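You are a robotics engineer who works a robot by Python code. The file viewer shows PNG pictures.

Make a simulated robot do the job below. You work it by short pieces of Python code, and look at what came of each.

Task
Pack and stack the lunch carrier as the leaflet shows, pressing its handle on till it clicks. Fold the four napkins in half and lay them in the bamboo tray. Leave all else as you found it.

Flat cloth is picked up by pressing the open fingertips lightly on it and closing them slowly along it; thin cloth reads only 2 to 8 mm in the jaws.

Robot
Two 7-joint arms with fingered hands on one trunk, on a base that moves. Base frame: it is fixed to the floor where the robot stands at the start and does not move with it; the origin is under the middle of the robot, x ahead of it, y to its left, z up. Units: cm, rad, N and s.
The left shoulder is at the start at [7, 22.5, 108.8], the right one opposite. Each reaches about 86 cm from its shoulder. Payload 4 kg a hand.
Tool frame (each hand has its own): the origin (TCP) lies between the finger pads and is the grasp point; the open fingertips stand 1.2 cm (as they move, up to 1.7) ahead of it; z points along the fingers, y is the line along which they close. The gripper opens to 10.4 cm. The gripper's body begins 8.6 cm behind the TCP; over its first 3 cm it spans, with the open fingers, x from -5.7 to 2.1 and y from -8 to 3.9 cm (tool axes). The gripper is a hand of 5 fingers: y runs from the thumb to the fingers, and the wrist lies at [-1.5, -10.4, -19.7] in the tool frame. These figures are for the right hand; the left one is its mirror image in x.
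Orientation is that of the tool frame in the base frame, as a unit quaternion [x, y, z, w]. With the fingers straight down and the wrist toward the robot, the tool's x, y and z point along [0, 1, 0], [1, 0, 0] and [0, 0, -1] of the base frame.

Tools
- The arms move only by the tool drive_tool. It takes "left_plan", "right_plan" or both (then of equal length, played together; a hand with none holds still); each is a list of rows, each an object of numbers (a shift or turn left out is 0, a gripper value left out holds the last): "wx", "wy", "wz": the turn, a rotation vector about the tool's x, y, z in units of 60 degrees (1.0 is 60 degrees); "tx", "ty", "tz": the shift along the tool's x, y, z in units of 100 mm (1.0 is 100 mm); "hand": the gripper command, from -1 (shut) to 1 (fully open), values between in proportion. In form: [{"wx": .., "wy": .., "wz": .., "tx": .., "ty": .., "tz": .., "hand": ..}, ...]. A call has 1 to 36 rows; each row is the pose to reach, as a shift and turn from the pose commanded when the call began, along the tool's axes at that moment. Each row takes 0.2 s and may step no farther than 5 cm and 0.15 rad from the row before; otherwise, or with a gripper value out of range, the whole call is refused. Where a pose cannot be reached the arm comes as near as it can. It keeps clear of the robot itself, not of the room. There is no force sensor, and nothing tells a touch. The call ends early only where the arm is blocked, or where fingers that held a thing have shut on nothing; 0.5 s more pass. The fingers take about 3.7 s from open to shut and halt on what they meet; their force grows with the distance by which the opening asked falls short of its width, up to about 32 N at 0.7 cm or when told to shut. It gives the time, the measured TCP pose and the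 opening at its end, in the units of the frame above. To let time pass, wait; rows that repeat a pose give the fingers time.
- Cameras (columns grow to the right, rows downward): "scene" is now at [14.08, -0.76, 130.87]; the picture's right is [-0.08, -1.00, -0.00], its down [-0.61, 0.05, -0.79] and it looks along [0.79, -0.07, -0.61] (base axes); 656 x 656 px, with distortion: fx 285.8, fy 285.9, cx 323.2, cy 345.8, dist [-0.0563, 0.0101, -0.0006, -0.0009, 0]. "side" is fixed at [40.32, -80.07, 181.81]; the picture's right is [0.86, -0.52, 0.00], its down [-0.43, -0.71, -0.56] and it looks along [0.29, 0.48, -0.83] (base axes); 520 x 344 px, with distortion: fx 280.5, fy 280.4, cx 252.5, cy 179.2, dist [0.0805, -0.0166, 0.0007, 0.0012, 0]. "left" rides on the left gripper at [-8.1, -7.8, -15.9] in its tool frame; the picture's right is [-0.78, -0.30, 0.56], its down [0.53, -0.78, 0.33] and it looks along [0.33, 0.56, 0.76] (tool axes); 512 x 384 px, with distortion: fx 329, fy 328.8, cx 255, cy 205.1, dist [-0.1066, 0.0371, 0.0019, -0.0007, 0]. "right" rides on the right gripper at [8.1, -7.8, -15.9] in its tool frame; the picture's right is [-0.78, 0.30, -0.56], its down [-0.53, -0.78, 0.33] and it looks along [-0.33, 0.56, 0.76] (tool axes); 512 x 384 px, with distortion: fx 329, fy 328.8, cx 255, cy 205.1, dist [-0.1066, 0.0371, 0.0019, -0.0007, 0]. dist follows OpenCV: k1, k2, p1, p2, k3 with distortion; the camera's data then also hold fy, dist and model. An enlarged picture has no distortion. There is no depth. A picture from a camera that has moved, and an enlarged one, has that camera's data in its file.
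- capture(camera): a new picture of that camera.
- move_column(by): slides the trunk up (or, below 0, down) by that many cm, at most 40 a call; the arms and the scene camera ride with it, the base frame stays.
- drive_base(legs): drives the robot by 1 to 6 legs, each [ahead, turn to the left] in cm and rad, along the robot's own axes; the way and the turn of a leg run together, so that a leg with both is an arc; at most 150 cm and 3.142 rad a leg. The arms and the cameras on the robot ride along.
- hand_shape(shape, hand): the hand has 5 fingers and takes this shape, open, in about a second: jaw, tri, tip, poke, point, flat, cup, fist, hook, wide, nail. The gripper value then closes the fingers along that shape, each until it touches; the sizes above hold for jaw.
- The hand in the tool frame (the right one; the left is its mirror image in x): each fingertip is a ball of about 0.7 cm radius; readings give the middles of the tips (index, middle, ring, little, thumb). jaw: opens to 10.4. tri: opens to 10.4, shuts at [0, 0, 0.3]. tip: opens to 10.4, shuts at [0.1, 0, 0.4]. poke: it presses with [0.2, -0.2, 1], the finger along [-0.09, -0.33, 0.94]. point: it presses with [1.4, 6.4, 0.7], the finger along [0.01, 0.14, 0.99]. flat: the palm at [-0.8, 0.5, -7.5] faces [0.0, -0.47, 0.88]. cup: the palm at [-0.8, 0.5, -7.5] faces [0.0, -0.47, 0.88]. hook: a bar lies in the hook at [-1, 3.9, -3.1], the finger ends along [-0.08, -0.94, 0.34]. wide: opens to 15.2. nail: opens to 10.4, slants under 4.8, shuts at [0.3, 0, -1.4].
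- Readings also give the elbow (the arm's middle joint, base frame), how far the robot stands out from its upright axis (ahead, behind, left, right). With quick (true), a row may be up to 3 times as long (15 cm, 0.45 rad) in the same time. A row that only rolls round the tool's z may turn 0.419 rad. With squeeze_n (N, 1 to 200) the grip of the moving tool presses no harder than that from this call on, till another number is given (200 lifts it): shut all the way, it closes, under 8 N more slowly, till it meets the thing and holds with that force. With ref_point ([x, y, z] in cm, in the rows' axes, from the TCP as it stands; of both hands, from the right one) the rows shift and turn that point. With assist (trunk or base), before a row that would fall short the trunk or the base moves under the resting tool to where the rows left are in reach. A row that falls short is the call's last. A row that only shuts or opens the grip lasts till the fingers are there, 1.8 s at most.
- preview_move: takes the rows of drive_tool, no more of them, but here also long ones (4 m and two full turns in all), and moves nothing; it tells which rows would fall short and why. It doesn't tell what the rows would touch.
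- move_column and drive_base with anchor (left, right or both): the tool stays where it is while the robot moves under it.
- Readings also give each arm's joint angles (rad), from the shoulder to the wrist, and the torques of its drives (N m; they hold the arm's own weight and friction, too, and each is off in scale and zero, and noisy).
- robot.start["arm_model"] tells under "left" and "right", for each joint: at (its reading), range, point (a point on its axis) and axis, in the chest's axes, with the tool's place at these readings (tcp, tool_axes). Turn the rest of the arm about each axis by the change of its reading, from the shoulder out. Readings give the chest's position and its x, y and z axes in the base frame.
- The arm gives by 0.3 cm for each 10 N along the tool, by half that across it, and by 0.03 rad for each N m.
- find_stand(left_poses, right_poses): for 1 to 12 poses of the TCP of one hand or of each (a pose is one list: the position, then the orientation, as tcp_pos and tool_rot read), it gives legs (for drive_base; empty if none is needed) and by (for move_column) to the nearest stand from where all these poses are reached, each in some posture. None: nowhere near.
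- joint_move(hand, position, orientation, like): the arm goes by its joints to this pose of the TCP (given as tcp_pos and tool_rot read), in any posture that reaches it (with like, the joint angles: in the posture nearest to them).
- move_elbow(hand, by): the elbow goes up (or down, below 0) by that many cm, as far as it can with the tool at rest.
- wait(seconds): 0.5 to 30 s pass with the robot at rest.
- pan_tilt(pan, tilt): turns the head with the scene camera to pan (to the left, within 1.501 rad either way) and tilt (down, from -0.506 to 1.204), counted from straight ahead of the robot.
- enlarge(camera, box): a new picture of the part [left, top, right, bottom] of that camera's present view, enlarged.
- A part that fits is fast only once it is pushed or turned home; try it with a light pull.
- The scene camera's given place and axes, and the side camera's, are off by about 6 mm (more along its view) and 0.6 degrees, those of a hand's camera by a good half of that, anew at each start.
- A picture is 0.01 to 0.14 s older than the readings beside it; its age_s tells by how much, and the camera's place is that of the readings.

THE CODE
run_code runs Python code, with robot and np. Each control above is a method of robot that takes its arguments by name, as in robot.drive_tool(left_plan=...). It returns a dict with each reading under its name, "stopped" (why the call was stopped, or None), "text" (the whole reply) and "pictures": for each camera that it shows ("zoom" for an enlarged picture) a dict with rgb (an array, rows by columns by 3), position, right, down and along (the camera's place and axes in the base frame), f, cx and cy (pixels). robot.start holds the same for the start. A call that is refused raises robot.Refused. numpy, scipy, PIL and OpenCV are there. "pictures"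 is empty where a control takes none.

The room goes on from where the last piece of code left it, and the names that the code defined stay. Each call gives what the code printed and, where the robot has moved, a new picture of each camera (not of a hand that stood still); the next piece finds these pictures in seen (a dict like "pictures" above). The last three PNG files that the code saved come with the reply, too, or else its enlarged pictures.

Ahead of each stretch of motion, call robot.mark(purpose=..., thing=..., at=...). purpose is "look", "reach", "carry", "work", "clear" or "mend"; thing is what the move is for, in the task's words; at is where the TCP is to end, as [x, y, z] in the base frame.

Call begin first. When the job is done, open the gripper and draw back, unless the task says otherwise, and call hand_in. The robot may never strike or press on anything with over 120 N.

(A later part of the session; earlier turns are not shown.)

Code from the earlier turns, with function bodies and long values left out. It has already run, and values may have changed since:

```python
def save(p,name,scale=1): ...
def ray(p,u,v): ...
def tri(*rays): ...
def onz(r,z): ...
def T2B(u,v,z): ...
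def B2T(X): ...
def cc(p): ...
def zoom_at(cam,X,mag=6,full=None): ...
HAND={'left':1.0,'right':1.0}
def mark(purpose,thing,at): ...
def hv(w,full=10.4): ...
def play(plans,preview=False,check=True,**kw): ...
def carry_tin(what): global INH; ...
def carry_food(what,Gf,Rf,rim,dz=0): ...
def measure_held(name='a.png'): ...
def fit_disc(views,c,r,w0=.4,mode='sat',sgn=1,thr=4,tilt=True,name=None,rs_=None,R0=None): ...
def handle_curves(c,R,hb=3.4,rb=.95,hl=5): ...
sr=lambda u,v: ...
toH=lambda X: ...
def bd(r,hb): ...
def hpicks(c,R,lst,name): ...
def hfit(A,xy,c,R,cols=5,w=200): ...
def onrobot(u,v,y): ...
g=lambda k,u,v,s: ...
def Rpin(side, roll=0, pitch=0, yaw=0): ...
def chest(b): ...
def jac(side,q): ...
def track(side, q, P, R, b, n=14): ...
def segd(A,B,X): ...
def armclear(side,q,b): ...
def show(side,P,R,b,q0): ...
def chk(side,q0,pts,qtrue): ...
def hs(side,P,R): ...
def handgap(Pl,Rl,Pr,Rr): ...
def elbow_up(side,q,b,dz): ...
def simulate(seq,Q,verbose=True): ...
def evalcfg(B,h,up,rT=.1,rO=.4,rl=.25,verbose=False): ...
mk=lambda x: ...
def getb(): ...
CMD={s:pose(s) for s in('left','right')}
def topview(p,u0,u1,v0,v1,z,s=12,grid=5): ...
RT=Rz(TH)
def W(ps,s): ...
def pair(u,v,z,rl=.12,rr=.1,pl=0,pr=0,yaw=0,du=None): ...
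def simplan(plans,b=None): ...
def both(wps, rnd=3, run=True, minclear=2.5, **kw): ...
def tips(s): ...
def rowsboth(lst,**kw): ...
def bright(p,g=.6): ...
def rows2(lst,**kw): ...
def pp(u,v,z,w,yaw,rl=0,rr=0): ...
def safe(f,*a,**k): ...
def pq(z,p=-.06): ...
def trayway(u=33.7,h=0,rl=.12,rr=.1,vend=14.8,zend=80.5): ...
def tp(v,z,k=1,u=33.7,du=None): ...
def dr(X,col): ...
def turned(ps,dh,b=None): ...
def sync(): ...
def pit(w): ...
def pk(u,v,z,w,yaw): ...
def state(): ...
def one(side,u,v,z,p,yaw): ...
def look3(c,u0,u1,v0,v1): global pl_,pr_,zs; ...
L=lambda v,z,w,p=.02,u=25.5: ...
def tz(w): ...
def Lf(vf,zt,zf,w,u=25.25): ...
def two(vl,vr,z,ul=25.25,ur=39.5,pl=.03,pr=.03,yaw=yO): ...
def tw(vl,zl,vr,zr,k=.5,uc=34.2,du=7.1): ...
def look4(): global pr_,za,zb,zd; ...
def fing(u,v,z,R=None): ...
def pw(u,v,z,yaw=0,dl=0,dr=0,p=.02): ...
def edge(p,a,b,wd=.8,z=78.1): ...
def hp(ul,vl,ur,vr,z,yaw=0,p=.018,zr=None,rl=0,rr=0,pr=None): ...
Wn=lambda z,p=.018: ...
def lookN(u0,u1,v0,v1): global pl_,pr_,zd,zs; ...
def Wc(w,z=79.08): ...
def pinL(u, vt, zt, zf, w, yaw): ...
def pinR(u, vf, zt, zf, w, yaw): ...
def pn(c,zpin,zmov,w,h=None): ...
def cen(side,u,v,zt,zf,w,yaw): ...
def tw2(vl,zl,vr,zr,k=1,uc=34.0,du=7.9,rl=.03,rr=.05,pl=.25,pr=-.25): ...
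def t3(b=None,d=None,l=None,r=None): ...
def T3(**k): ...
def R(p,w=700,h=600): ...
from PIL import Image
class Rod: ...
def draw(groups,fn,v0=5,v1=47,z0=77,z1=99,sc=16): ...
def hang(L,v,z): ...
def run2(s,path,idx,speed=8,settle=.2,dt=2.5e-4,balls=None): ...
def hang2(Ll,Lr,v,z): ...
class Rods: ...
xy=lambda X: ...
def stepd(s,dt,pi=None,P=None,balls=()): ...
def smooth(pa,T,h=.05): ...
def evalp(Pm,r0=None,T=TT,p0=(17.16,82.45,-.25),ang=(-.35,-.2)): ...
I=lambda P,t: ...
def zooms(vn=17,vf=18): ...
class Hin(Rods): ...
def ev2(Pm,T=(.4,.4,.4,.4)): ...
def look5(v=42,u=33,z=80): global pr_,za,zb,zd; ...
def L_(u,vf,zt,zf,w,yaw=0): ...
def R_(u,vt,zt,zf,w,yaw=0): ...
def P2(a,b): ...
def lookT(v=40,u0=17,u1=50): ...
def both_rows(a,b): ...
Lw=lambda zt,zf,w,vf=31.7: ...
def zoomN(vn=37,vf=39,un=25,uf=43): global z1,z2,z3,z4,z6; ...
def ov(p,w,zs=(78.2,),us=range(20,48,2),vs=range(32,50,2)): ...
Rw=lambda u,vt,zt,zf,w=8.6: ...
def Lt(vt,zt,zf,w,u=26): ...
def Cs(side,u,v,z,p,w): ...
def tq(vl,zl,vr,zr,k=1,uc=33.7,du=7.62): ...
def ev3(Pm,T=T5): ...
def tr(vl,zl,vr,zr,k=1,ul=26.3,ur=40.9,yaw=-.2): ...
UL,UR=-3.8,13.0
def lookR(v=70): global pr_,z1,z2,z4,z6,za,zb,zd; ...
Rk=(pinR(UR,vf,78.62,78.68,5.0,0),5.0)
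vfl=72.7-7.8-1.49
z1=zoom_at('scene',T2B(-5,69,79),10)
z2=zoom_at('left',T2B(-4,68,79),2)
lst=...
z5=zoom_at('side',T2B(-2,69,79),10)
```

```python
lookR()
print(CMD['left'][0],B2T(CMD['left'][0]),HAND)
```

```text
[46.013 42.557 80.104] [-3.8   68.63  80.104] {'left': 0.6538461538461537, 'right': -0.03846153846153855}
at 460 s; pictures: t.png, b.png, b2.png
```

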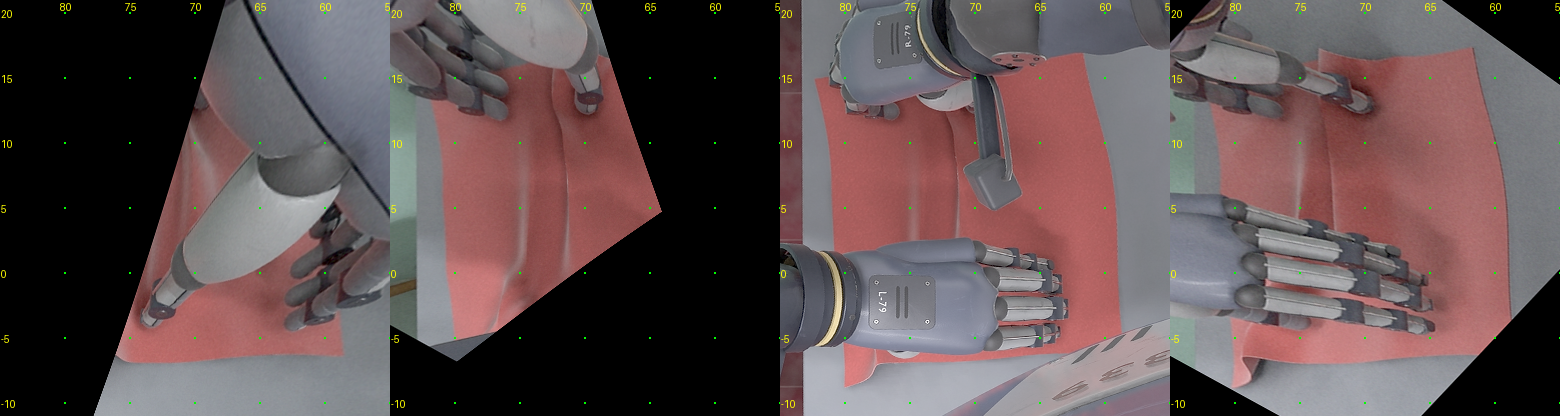

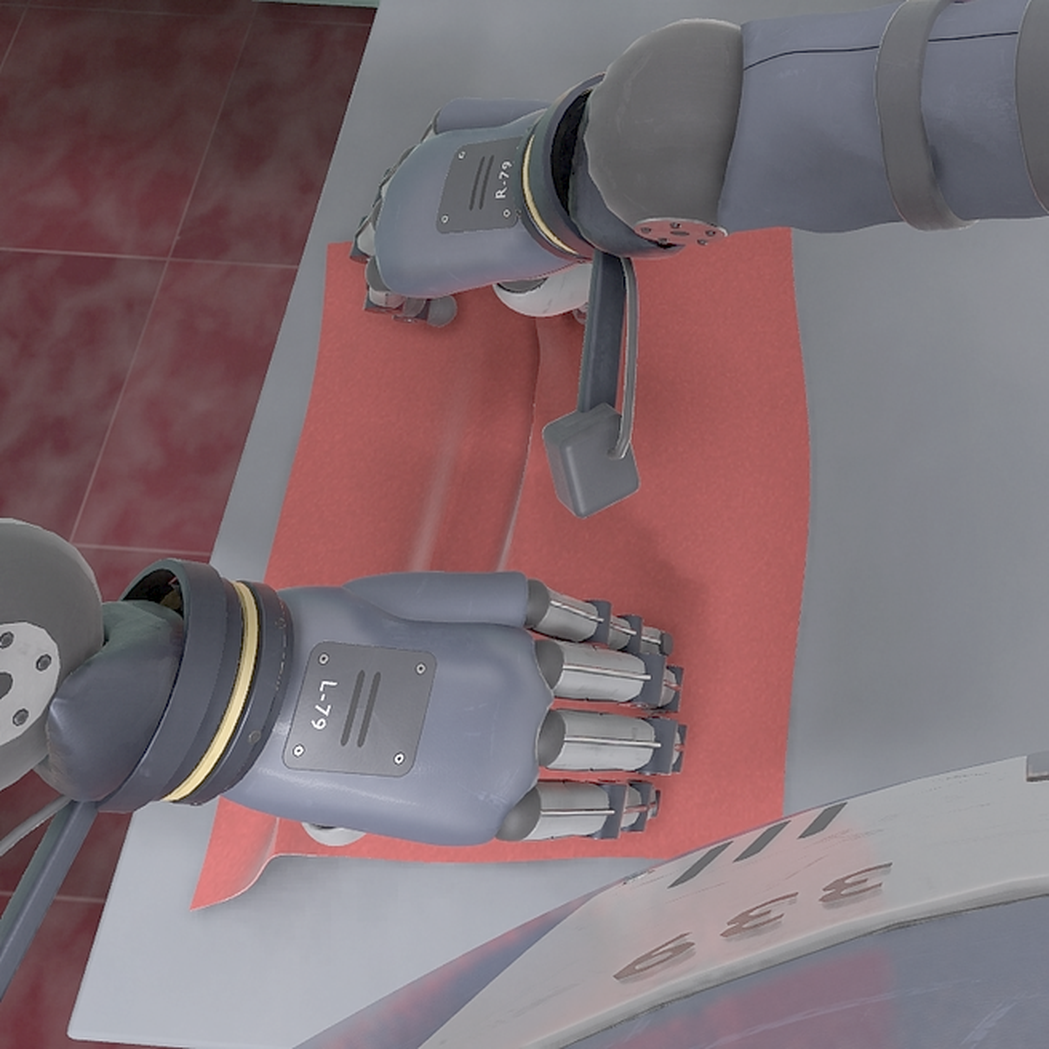

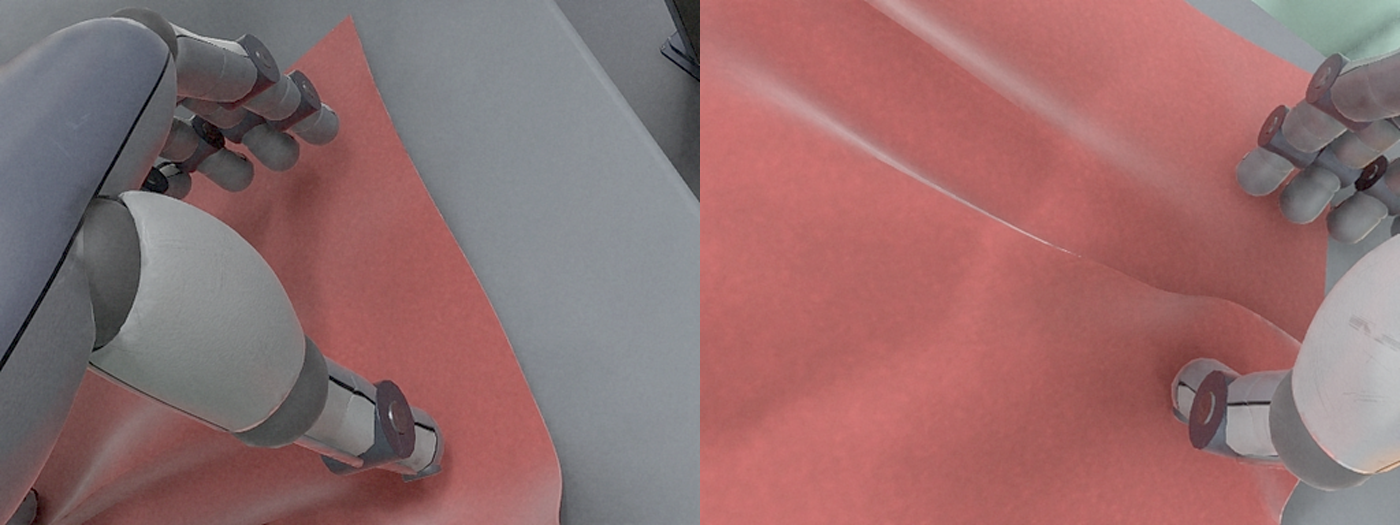

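```python
mark('work','red napkin',T2B(UL,67,79.5))
w=6.4
seq=[(pinL(UL,73.7,79.3,79.9,7.6,0),7.6),(pinL(UL,73.65,79.1,79.7,6.9,0),6.9),(pinL(UL,73.6,78.9,79.6,w,0),w),(pinL(UL,73.6,78.65,79.45,w,0),w),(pinL(UL,73.6,78.52,79.4,w,0),w),(pinL(UL,73.6,78.52,79.4,w,0),w)]
for vt in np.linspace(73.6,70.2,7)[1:]: seq.append((pinL(UL,vt,78.52,79.4,w,0),w))
pl={'left':[(*W({'left':p},'left'),hv(w_)) for p,w_ in seq]}
simplan(pl)
safe(play,pl);state();lookR()
```

```text
sim left clear 64.3 margin (0.57, 3) j6min 0.23 err 0.0 q [ 0.66  1.01 -1.98  1.84  1.9  -0.23 -1.69]
left t 462.7 at [46.51 40.91 79.5 ] err [-0.02   0.696  0.206] rot err [ 0.023  0.001 -0.002] open 5.91 q [0.726, 1.016, -2.051, 1.864, 1.843, -0.195, -1.616] chest z 136.29
left open 5.91 tcp [-3.67 66.91 79.5 ] tips [[-4.32, 63.06, 79.49], [-2.59, 63.0, 79.54], [-3.7, 70.4, 78.89]] tq [ 0.97  4.52 -0.91 -1.75  0.1  -0.48  0.02]
right open 5.0 tcp [12.88 73.09 79.28] tips [[12.21, 76.35, 79.01], [13.93, 76.25, 78.92], [12.88, 69.74, 78.93]] tq [ 0.89 -4.09 -0.94 -1.02 -0.3  -0.56 -0.11]
at 464 s; pictures: scene, left, side, t.png, b.png, b2.png
```

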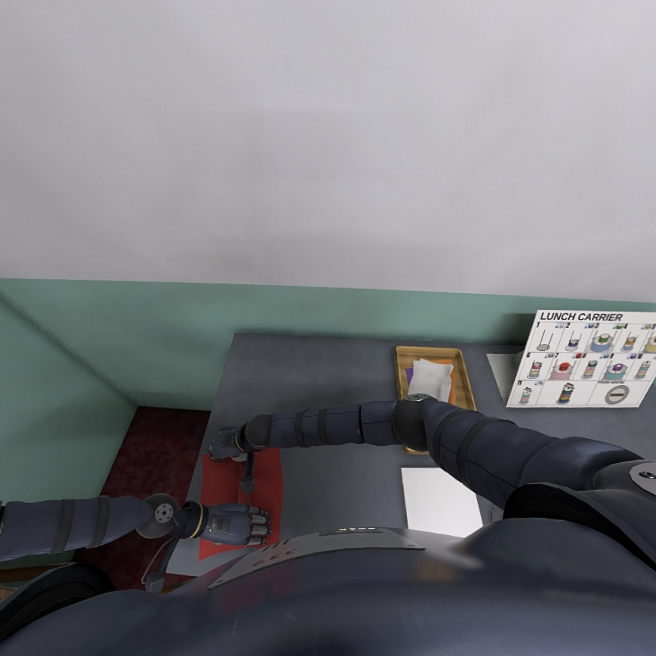

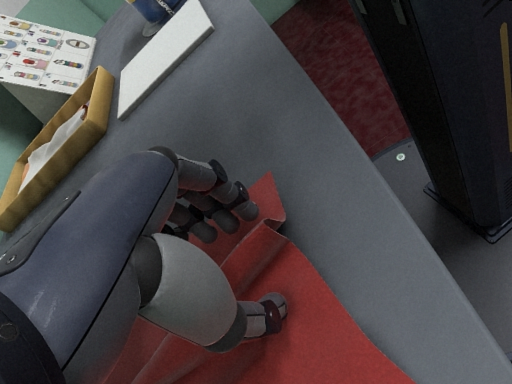

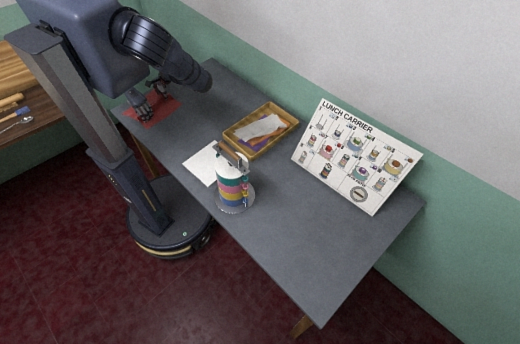

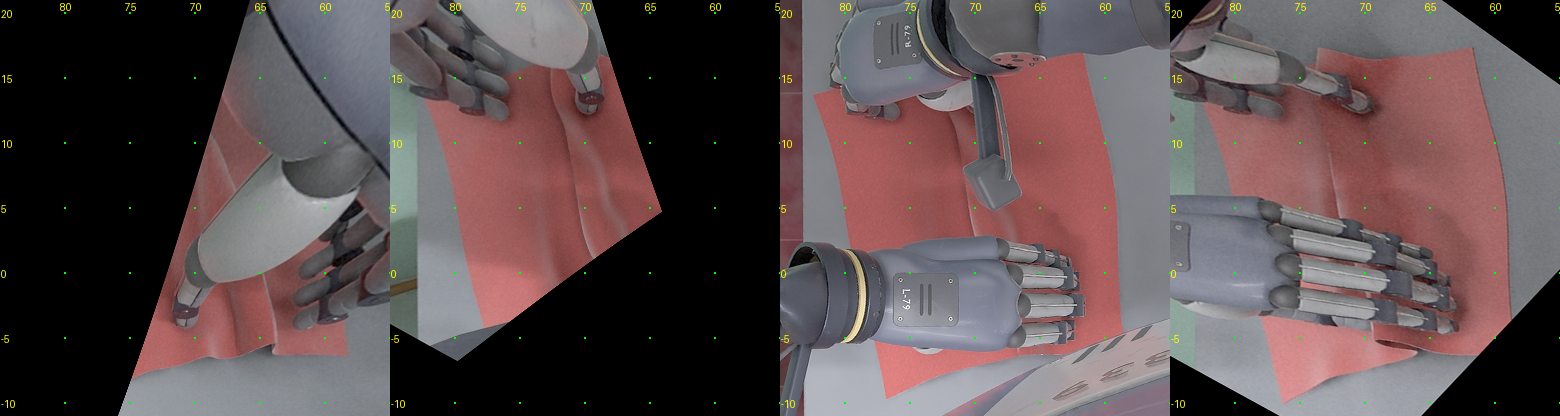

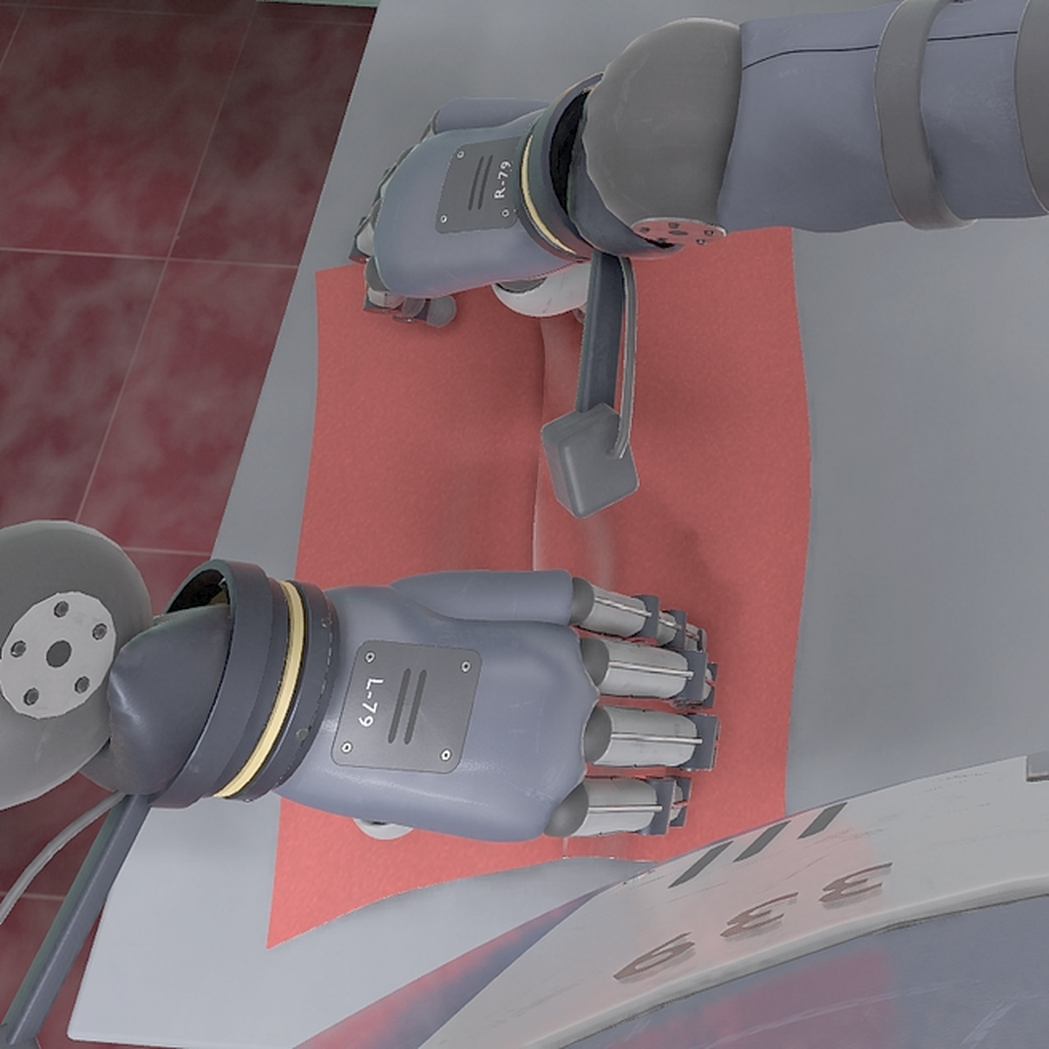

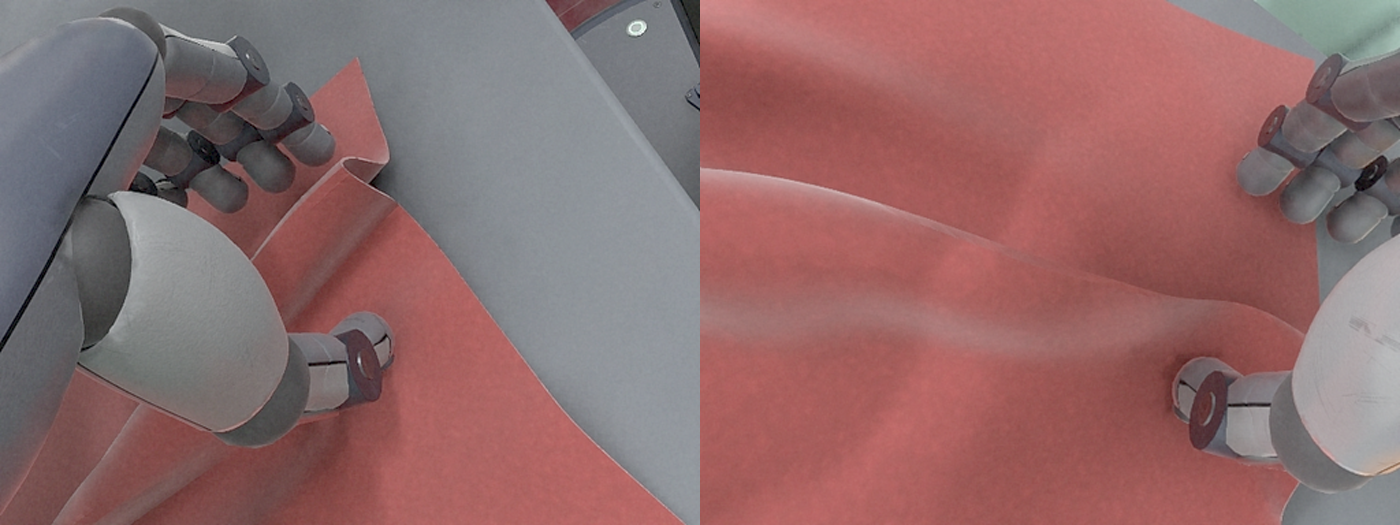

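```python
zl=zoom_at('left',T2B(-6,66,79),2.5);zd=zoom_at('side',T2B(-6,68,79),10);zb=zoom_at('scene',T2B(-6,68,79),7)
save(bright(zl),'l.png',1.5);save(bright(zd),'d.png',1.5);save(bright(zb),'b.png',1.5)
print(zl['rgb'].shape,zd['rgb'].shape,zb['rgb'].shape)
```

```text
(384, 512, 3) (347, 520, 3) (656, 656, 3)
at 464 s; pictures: l.png, d.png, b.png
```

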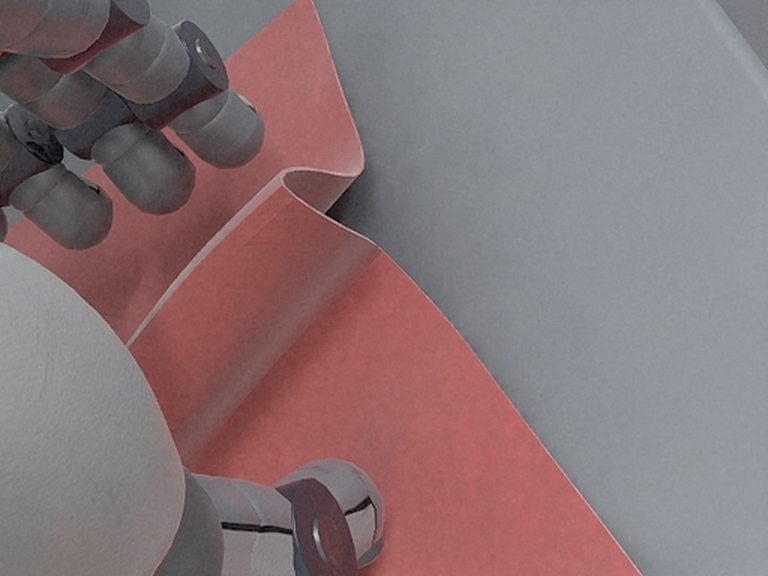

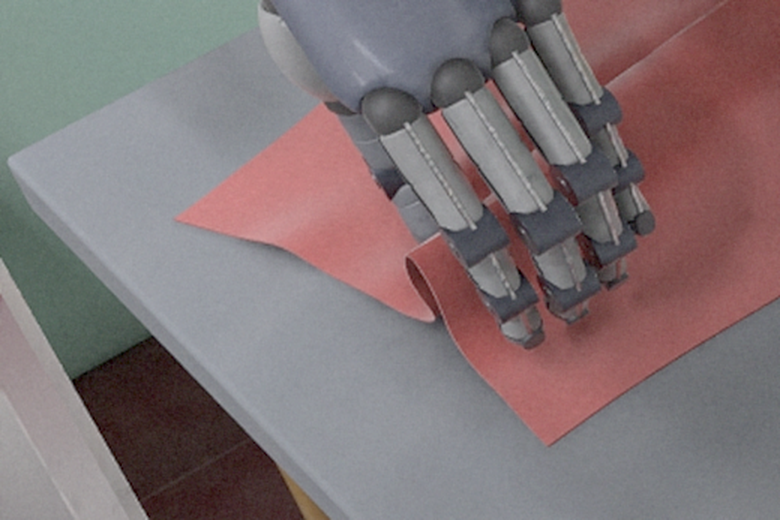

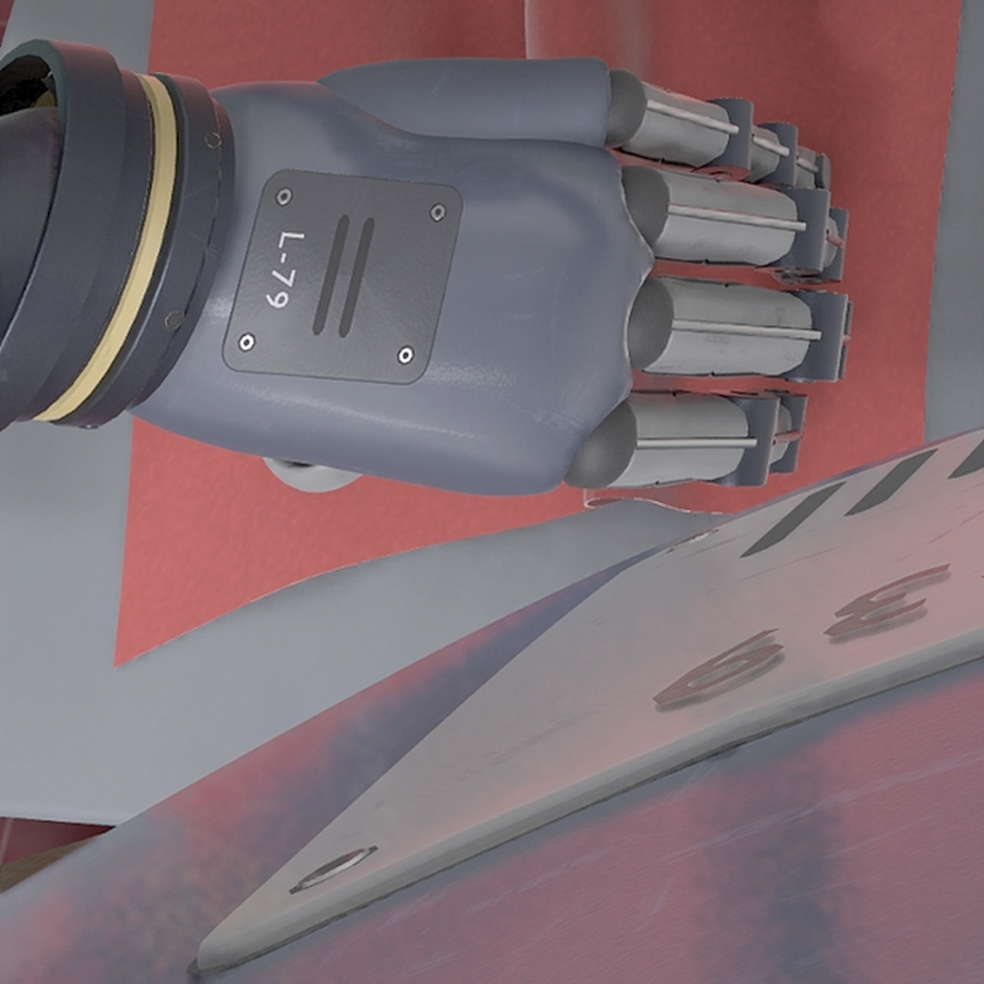

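```python
def onu(p,x,y,u):
    o,d=ray(cc(p),x,y);o=B2T(o);d=RT.T@d;return o+d*(u-o[0])/d[0]
def t2(l,d):
    X,e=tri(ray(cc(zl),l[0]/1.5,l[1]/1.5),ray(cc(zd),d[0]/1.5,d[1]/1.5));return B2T(X).round(2),e
print('crest',t2((283,176),(407,259)))
print('right corner',B2T(onz(ray(cc(zd),549/1.5,445/1.5),78.1)).round(2),B2T(onz(ray(cc(zl),312/1.5,-5/1.5),78.1)).round(2))
print('left foot',t2((378,247),(432,321)))
print('right foot',t2((362,170),(450,337)))
print('left corner',B2T(onz(ray(cc(zd),176/1.5,218/1.5),78.1)).round(2),B2T(onz(ray(cc(zb),115/1.5,666/1.5),78.1)).round(2))
E=[(549,445),(500,395),(465,355),(447,332),(440,305),(428,280),(412,260),(406,262),(408,277),(420,295),(433,312),(433,321),(420,319),(380,300),(330,273)]
Q=np.array([onu(zd,x/1.5,y/1.5,-6.3) for x,y in E]);print(Q.round(2));print(np.r_[0,np.cumsum(np.linalg.norm(np.diff(Q,axis=0),axis=1))].round(1))
E=[(312,-5),(335,65),(355,135),(363,160),(358,174),(330,172),(295,169),(283,177),(290,192),(325,214),(365,238),(385,252),(460,335)]
Q=np.array([onu(zl,x/1.5,y/1.5,-6.3) for x,y in E]);print(Q.round(2));print(np.r_[0,np.cumsum(np.linalg.norm(np.diff(Q,axis=0),axis=1))].round(1))
for x,y in [(283,177),(240,215),(200,258),(160,305),(130,345)]:
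    print([B2T(onz(ray(cc(zl),x/1.5,y/1.5),z)).round(1).tolist() for z in (79.5,80,80.5,81)])
```

```text
crest (array([-6.22, 65.16, 81.6 ]), [0.04, 0.04])
right corner [-6.31 58.38 78.1 ] [-6.4  58.65 78.1 ]
left foot (array([-6.24, 65.25, 78.82]), [0.1, 0.1])
right foot (array([-6.39, 63.87, 79.05]), [0.03, 0.03])
left corner [-9.93 76.34 78.1 ] [-9.89 76.29 78.1 ]
[[-6.3  58.43 78.05]
 [-6.3  61.41 78.14]
 [-6.3  63.34 78.57]
 [-6.3  64.21 79.  ]
 [-6.3  63.6  80.67]
 [-6.3  63.67 81.73]
 [-6.3  64.45 82.07]
 [-6.3  65.24 81.43]
 [-6.3  65.81 80.35]
 [-6.3  65.38 79.85]
 [-6.3  64.77 79.51]
 [-6.3  65.26 78.75]
 [-6.3  66.69 77.81]
 [-6.3  70.51 75.97]
 [-6.3  75.3  73.86]]
[ 0.   3.   5.   5.9  7.7  8.8  9.6 10.6 11.9 12.5 13.2 14.1 15.8 20.1 25.3]
[[-6.3  58.34 77.81]
 [-6.3  60.58 78.05]
 [-6.3  62.62 78.41]
 [-6.3  63.27 78.49]
 [-6.3  63.84 78.96]
 [-6.3  64.39 80.12]
 [-6.3  64.99 81.38]
 [-6.3  65.41 81.88]
 [-6.3  65.66 81.81]
 [-6.3  65.62 80.86]
 [-6.3  65.54 79.67]
 [-6.3  65.55 79.06]
 [-6.3  66.45 77.14]]
[ 0.   2.3  4.3  5.   5.7  7.   8.4  9.   9.3 10.2 11.4 12.1 14.2]
[[-5.2, 63.4, 79.5], [-5.4, 63.8, 80.0], [-5.7, 64.3, 80.5], [-5.9, 64.7, 81.0]]
[[-4.2, 63.6, 79.5], [-4.4, 64.0, 80.0], [-4.7, 64.4, 80.5], [-5.0, 64.8, 81.0]]
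[[-3.2, 63.9, 79.5], [-3.5, 64.3, 80.0], [-3.8, 64.7, 80.5], [-4.1, 65.1, 81.0]]
[[-2.1, 64.3, 79.5], [-2.5, 64.7, 80.0], [-2.8, 65.1, 80.5], [-3.1, 65.5, 81.0]]
[[-1.3, 64.7, 79.5], [-1.7, 65.1, 80.0], [-2.1, 65.4, 80.5], [-2.4, 65.8, 81.0]]
at 464 s; pictures: none, as the robot has not moved
```

```python
mark('mend','red napkin',T2B(UL,69.5,79.8))
seq=[]
for a in np.linspace(0,1,10)[1:]:
    w=6.4+3.2*a;seq.append((pinL(UL,70.2+5.0*a,78.52,79.4+1.0*a,w,0),w))
pl={'left':[(*W({'left':p},'left'),hv(w_)) for p,w_ in seq]}
simplan(pl)
safe(play,pl);state();lookR()
zl=zoom_at('left',T2B(-6,68,79),1.6);zd=zoom_at('side',T2B(-6,68,79),10)
Image.fromarray(np.hstack([R(zl,780)[:520],R(zd,780)[:520]])).save('b2.png')
```

```text
sim left clear 64.3 margin (0.62, 3) j6min 0.25 err 0.0 q [ 0.49  1.11 -1.73  1.78  2.19 -0.41 -2.06]
left t 466.3 at [45.87 43.22 80.08] err [ 0.072 -0.314  0.324] rot err [ 0.006 -0.003 -0.003] open 9.61 q [0.492, 1.114, -1.731, 1.799, 2.154, -0.405, -2.026] chest z 136.31
left open 9.61 tcp [-3.8  69.31 80.08] tips [[-4.44, 63.98, 80.67], [-2.69, 63.82, 80.72], [-3.92, 74.25, 78.67]] tq [-0.38 12.59  0.1  -5.88 -0.14 -0.33 -0.12]
right open 4.97 tcp [12.88 73.04 79.31] tips [[12.21, 76.3, 79.05], [13.93, 76.2, 78.97], [12.88, 69.69, 78.94]] tq [ 0.79 -3.97 -1.03 -0.76 -0.21 -0.61 -0.09]
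at 466 s; pictures: scene, left, side, t.png, b.png, b2.png
```

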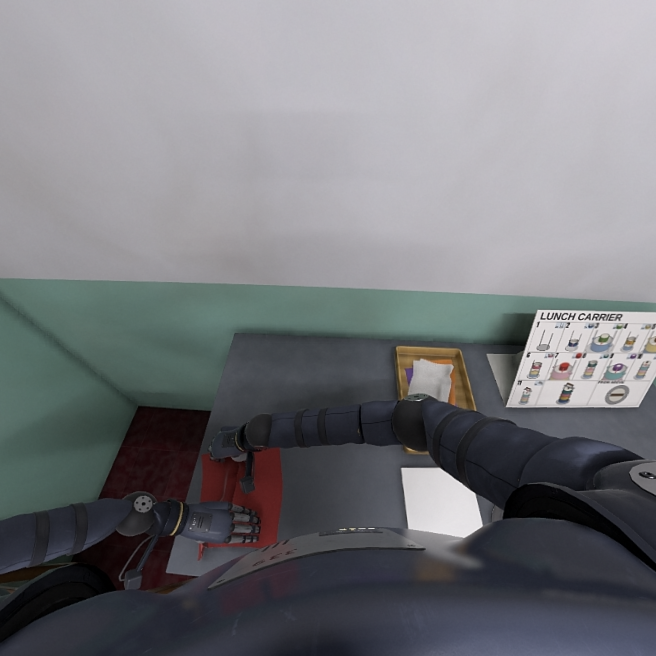

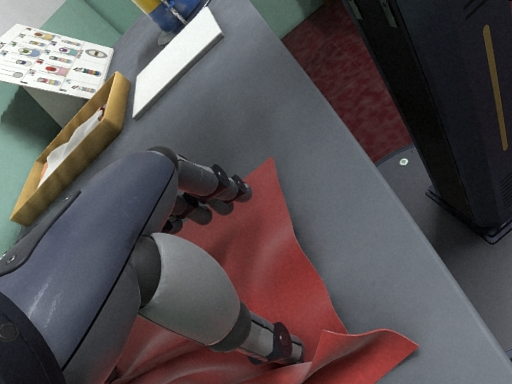

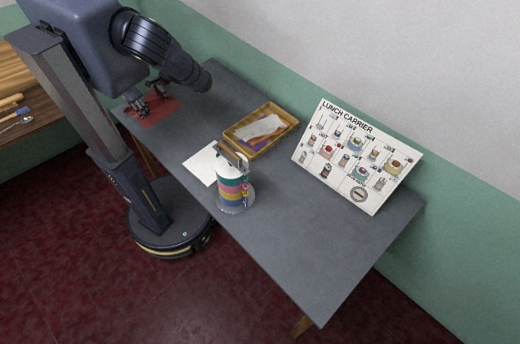

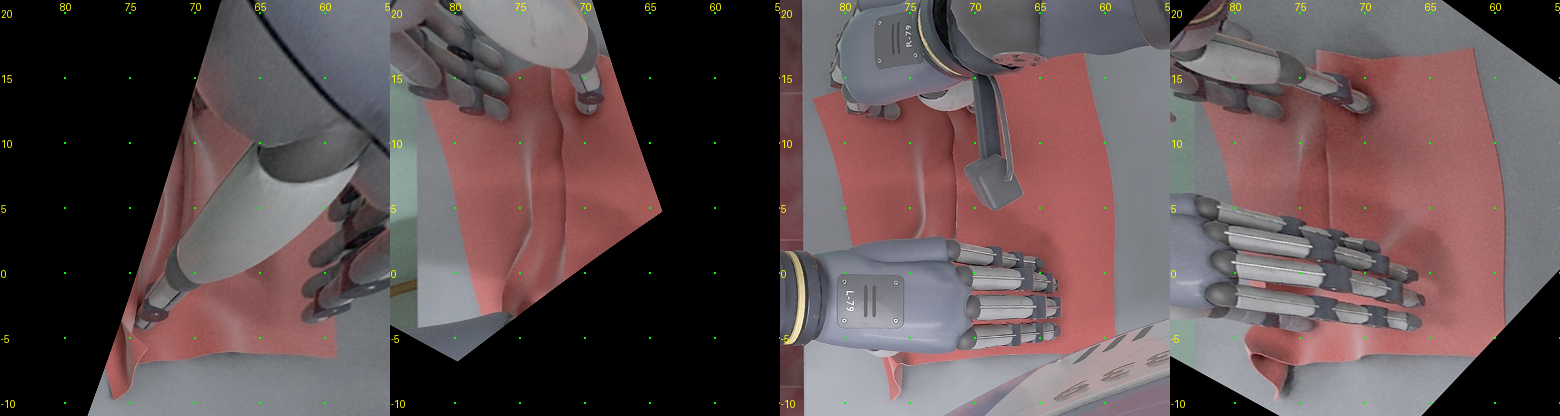

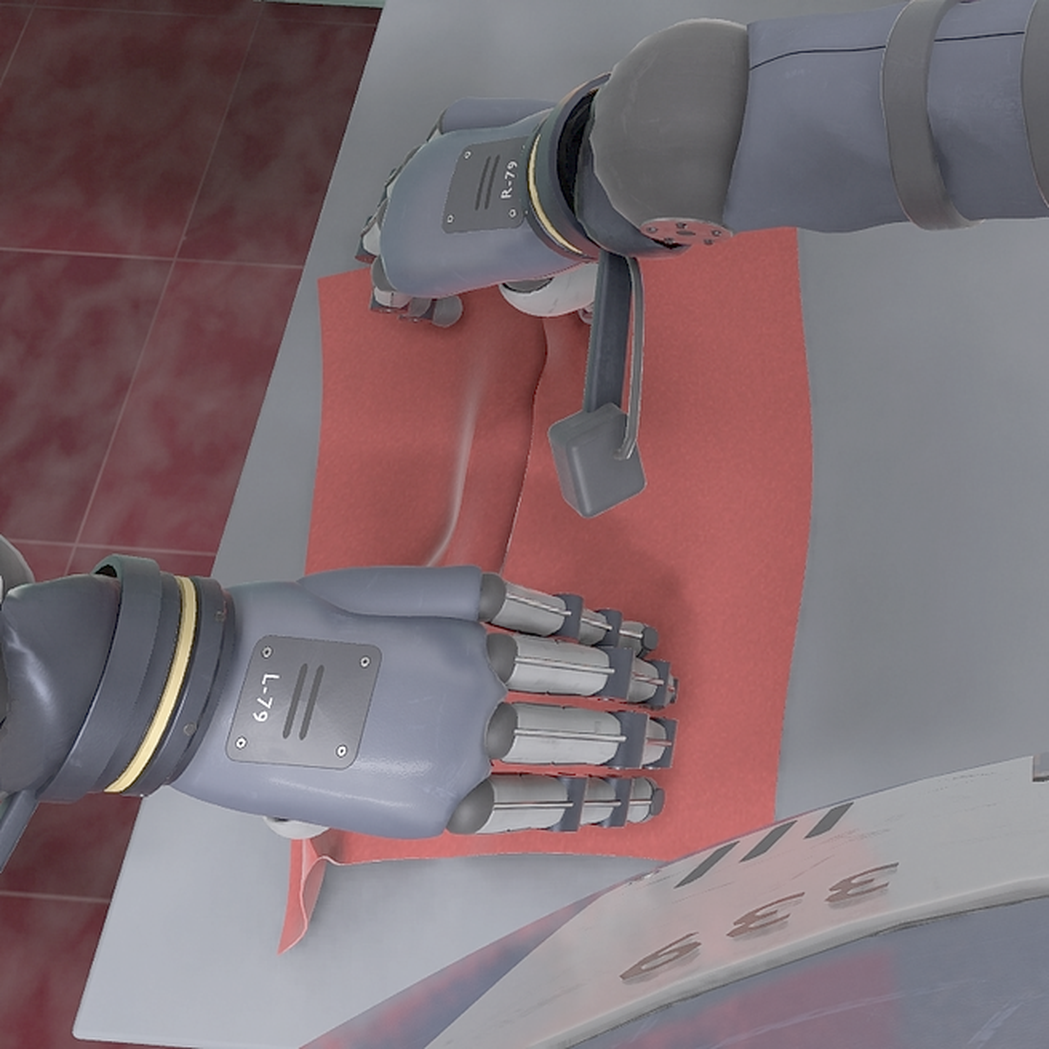

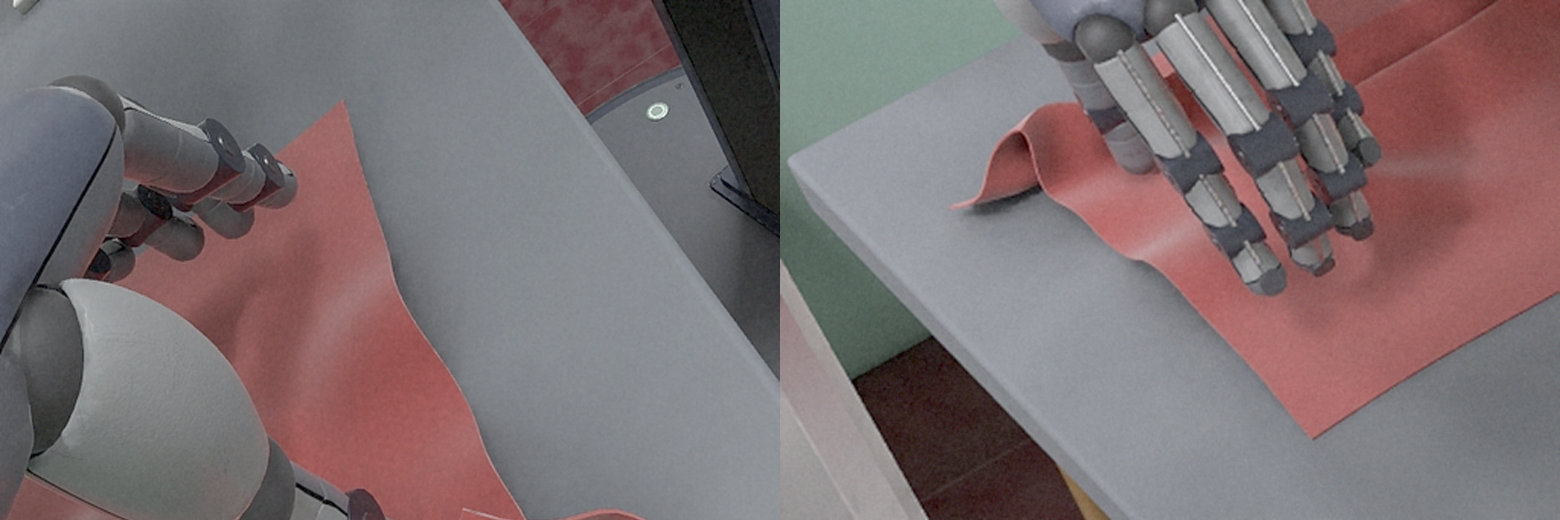

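```python
mark('work','red napkin',T2B(UL,70,79.2))
seq=[]
for a in np.linspace(0,1,10)[1:]:
    w=9.6-4.4*a;vt=75.2-0.95*min(1,a*2.5);seq.append((pinL(UL,vt,78.52+.06*a,80.4-0.95*a,w,0),w))
for zf in (79.1,78.85,78.68,78.68): seq.append((pinL(UL,74.25,78.58,zf,5.2,0),5.2))
vfl=74.25-5.2-1.49
for a in np.linspace(0,1,7)[1:]:
    w=5.2-2.0*a;seq.append((L_(UL,vfl-0.5*min(1,a*2),78.55,78.68,w),w))
pl={'left':[(*W({'left':p},'left'),hv(w_)) for p,w_ in seq]}
simplan(pl)
safe(play,pl);state();lookR()
zl=zoom_at('left',T2B(-5,70,79),2);zd=zoom_at('side',T2B(-6,68,79),10)
Image.fromarray(np.hstack([R(zl,780)[:520],R(zd,780)[:520]])).save('b2.png')
```

```text
sim left clear 64.2 margin (0.55, 3) j6min 0.24 err 0.0 q [ 0.7   1.06 -2.01  1.85  1.75 -0.24 -1.55]
left t 470.6 at [45.82 43.35 79.03] err [-0.032  0.06   0.068] rot err [0.001 0.004 0.003] open 2.54 q [0.733, 1.052, -2.047, 1.857, 1.742, -0.223, -1.527] chest z 136.22
left open 2.54 tcp [-3.82 69.45 79.03] tips [[-4.37, 67.98, 78.95], [-2.65, 67.5, 78.85], [-3.88, 70.54, 78.96]] tq [ 1.39  7.33  0.72 -1.57  0.5  -0.49  0.05]
right open 4.97 tcp [12.9  73.07 79.3 ] tips [[12.24, 76.33, 79.04], [13.96, 76.23, 78.95], [12.91, 69.72, 78.94]] tq [ 0.43 -3.92 -0.9  -1.32 -0.27 -0.31 -0.18]
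at 471 s; pictures: scene, left, side, t.png, b.png, b2.png
```

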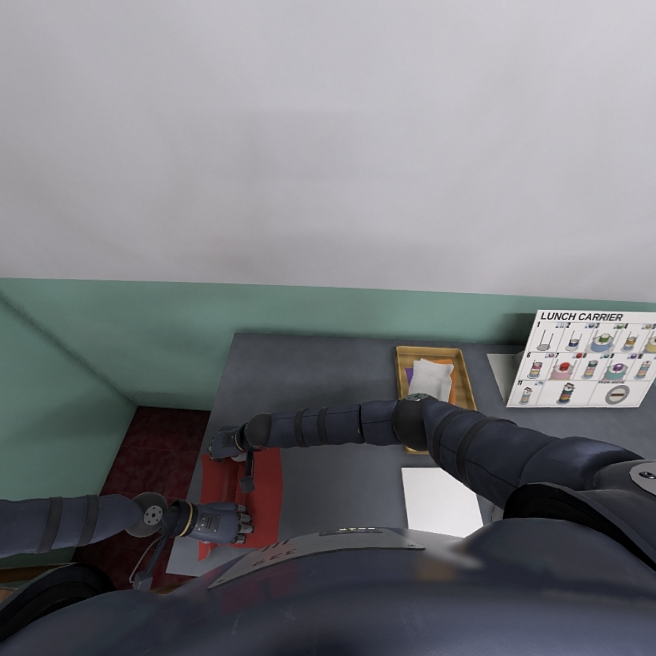

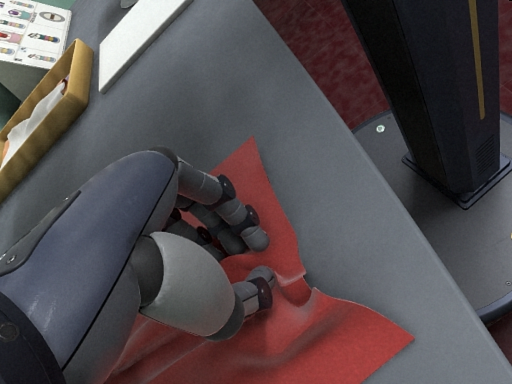

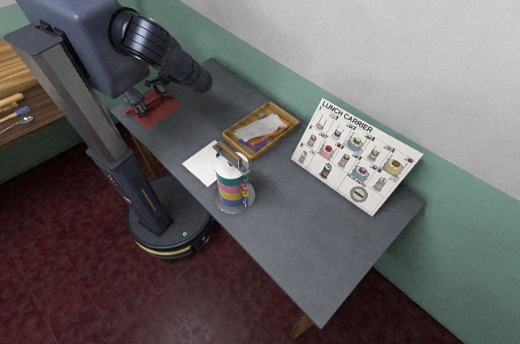

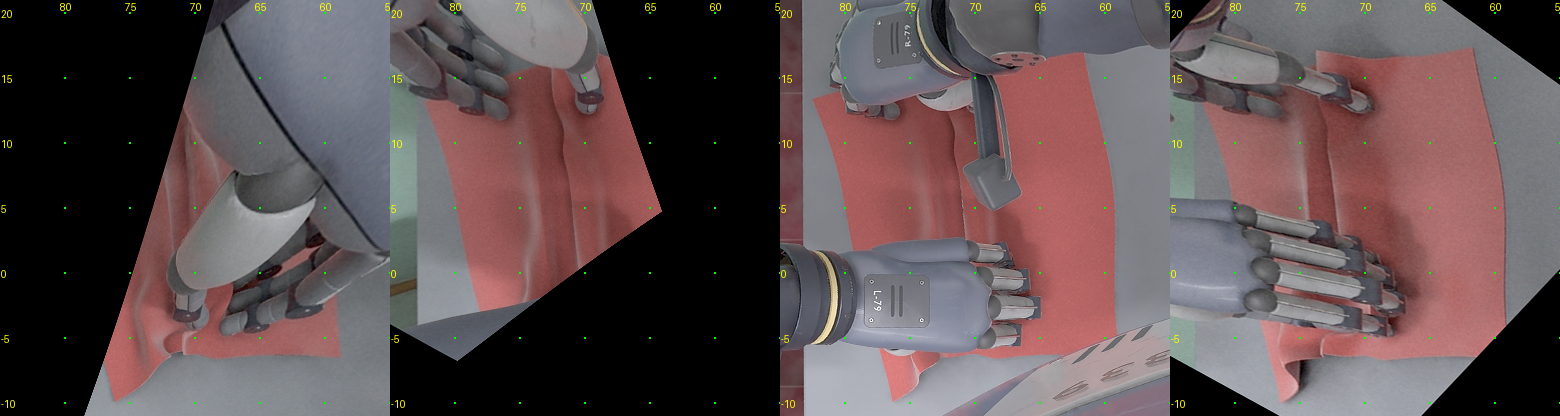

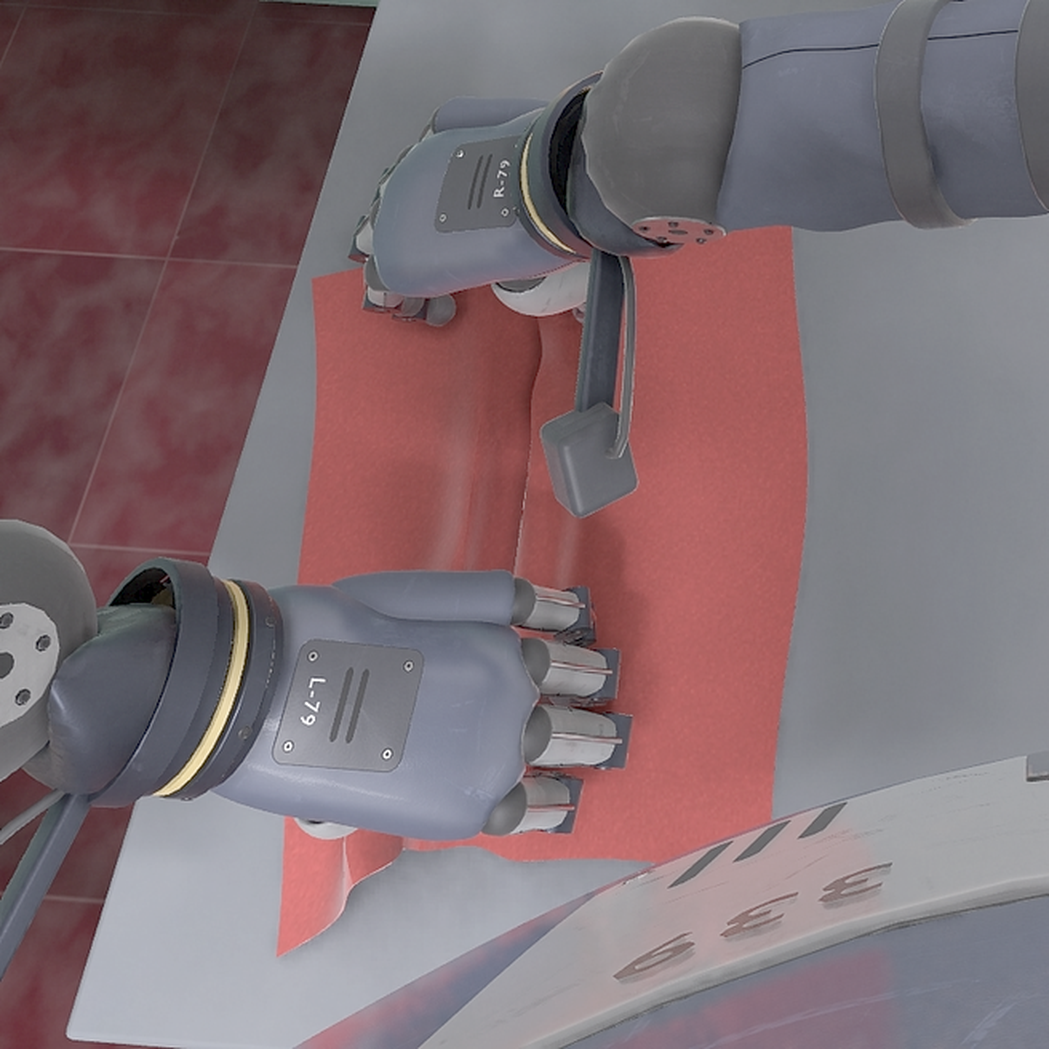

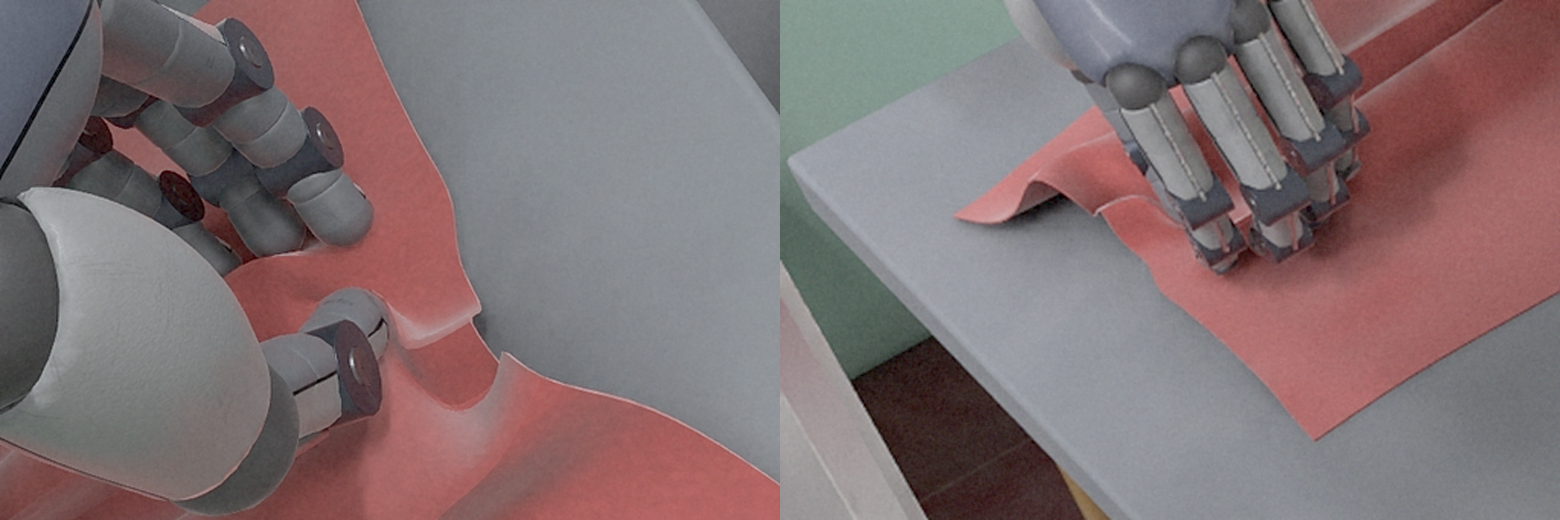

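```python
zl=zoom_at('left',T2B(-3.5,69.8,79),4);zd=zoom_at('side',T2B(-4.5,70,79),18);zr=zoom_at('right',T2B(-1,70,79.5),3)
save(bright(zl),'l.png',2);save(bright(zd),'d.png',1.6);save(bright(zr),'r.png',1.6)
print(tips('left').round(2)); print(B2T(zl['position']))
```

```text
Traceback (most recent call last):
  File "code230", line 2, in <module>
    save(bright(zl),'l.png',2);save(bright(zd),'d.png',1.6);save(bright(zr),'r.png',1.6)
                                                                 ~~~~~~^^^^
  File "code97", line 2, in bright
    q=dict(p);q['rgb']=(255*(p['rgb']/255.)**g).astype(np.uint8);return q
TypeError: 'NoneType' object is not iterable
at 471 s; pictures: l.png, d.png
```

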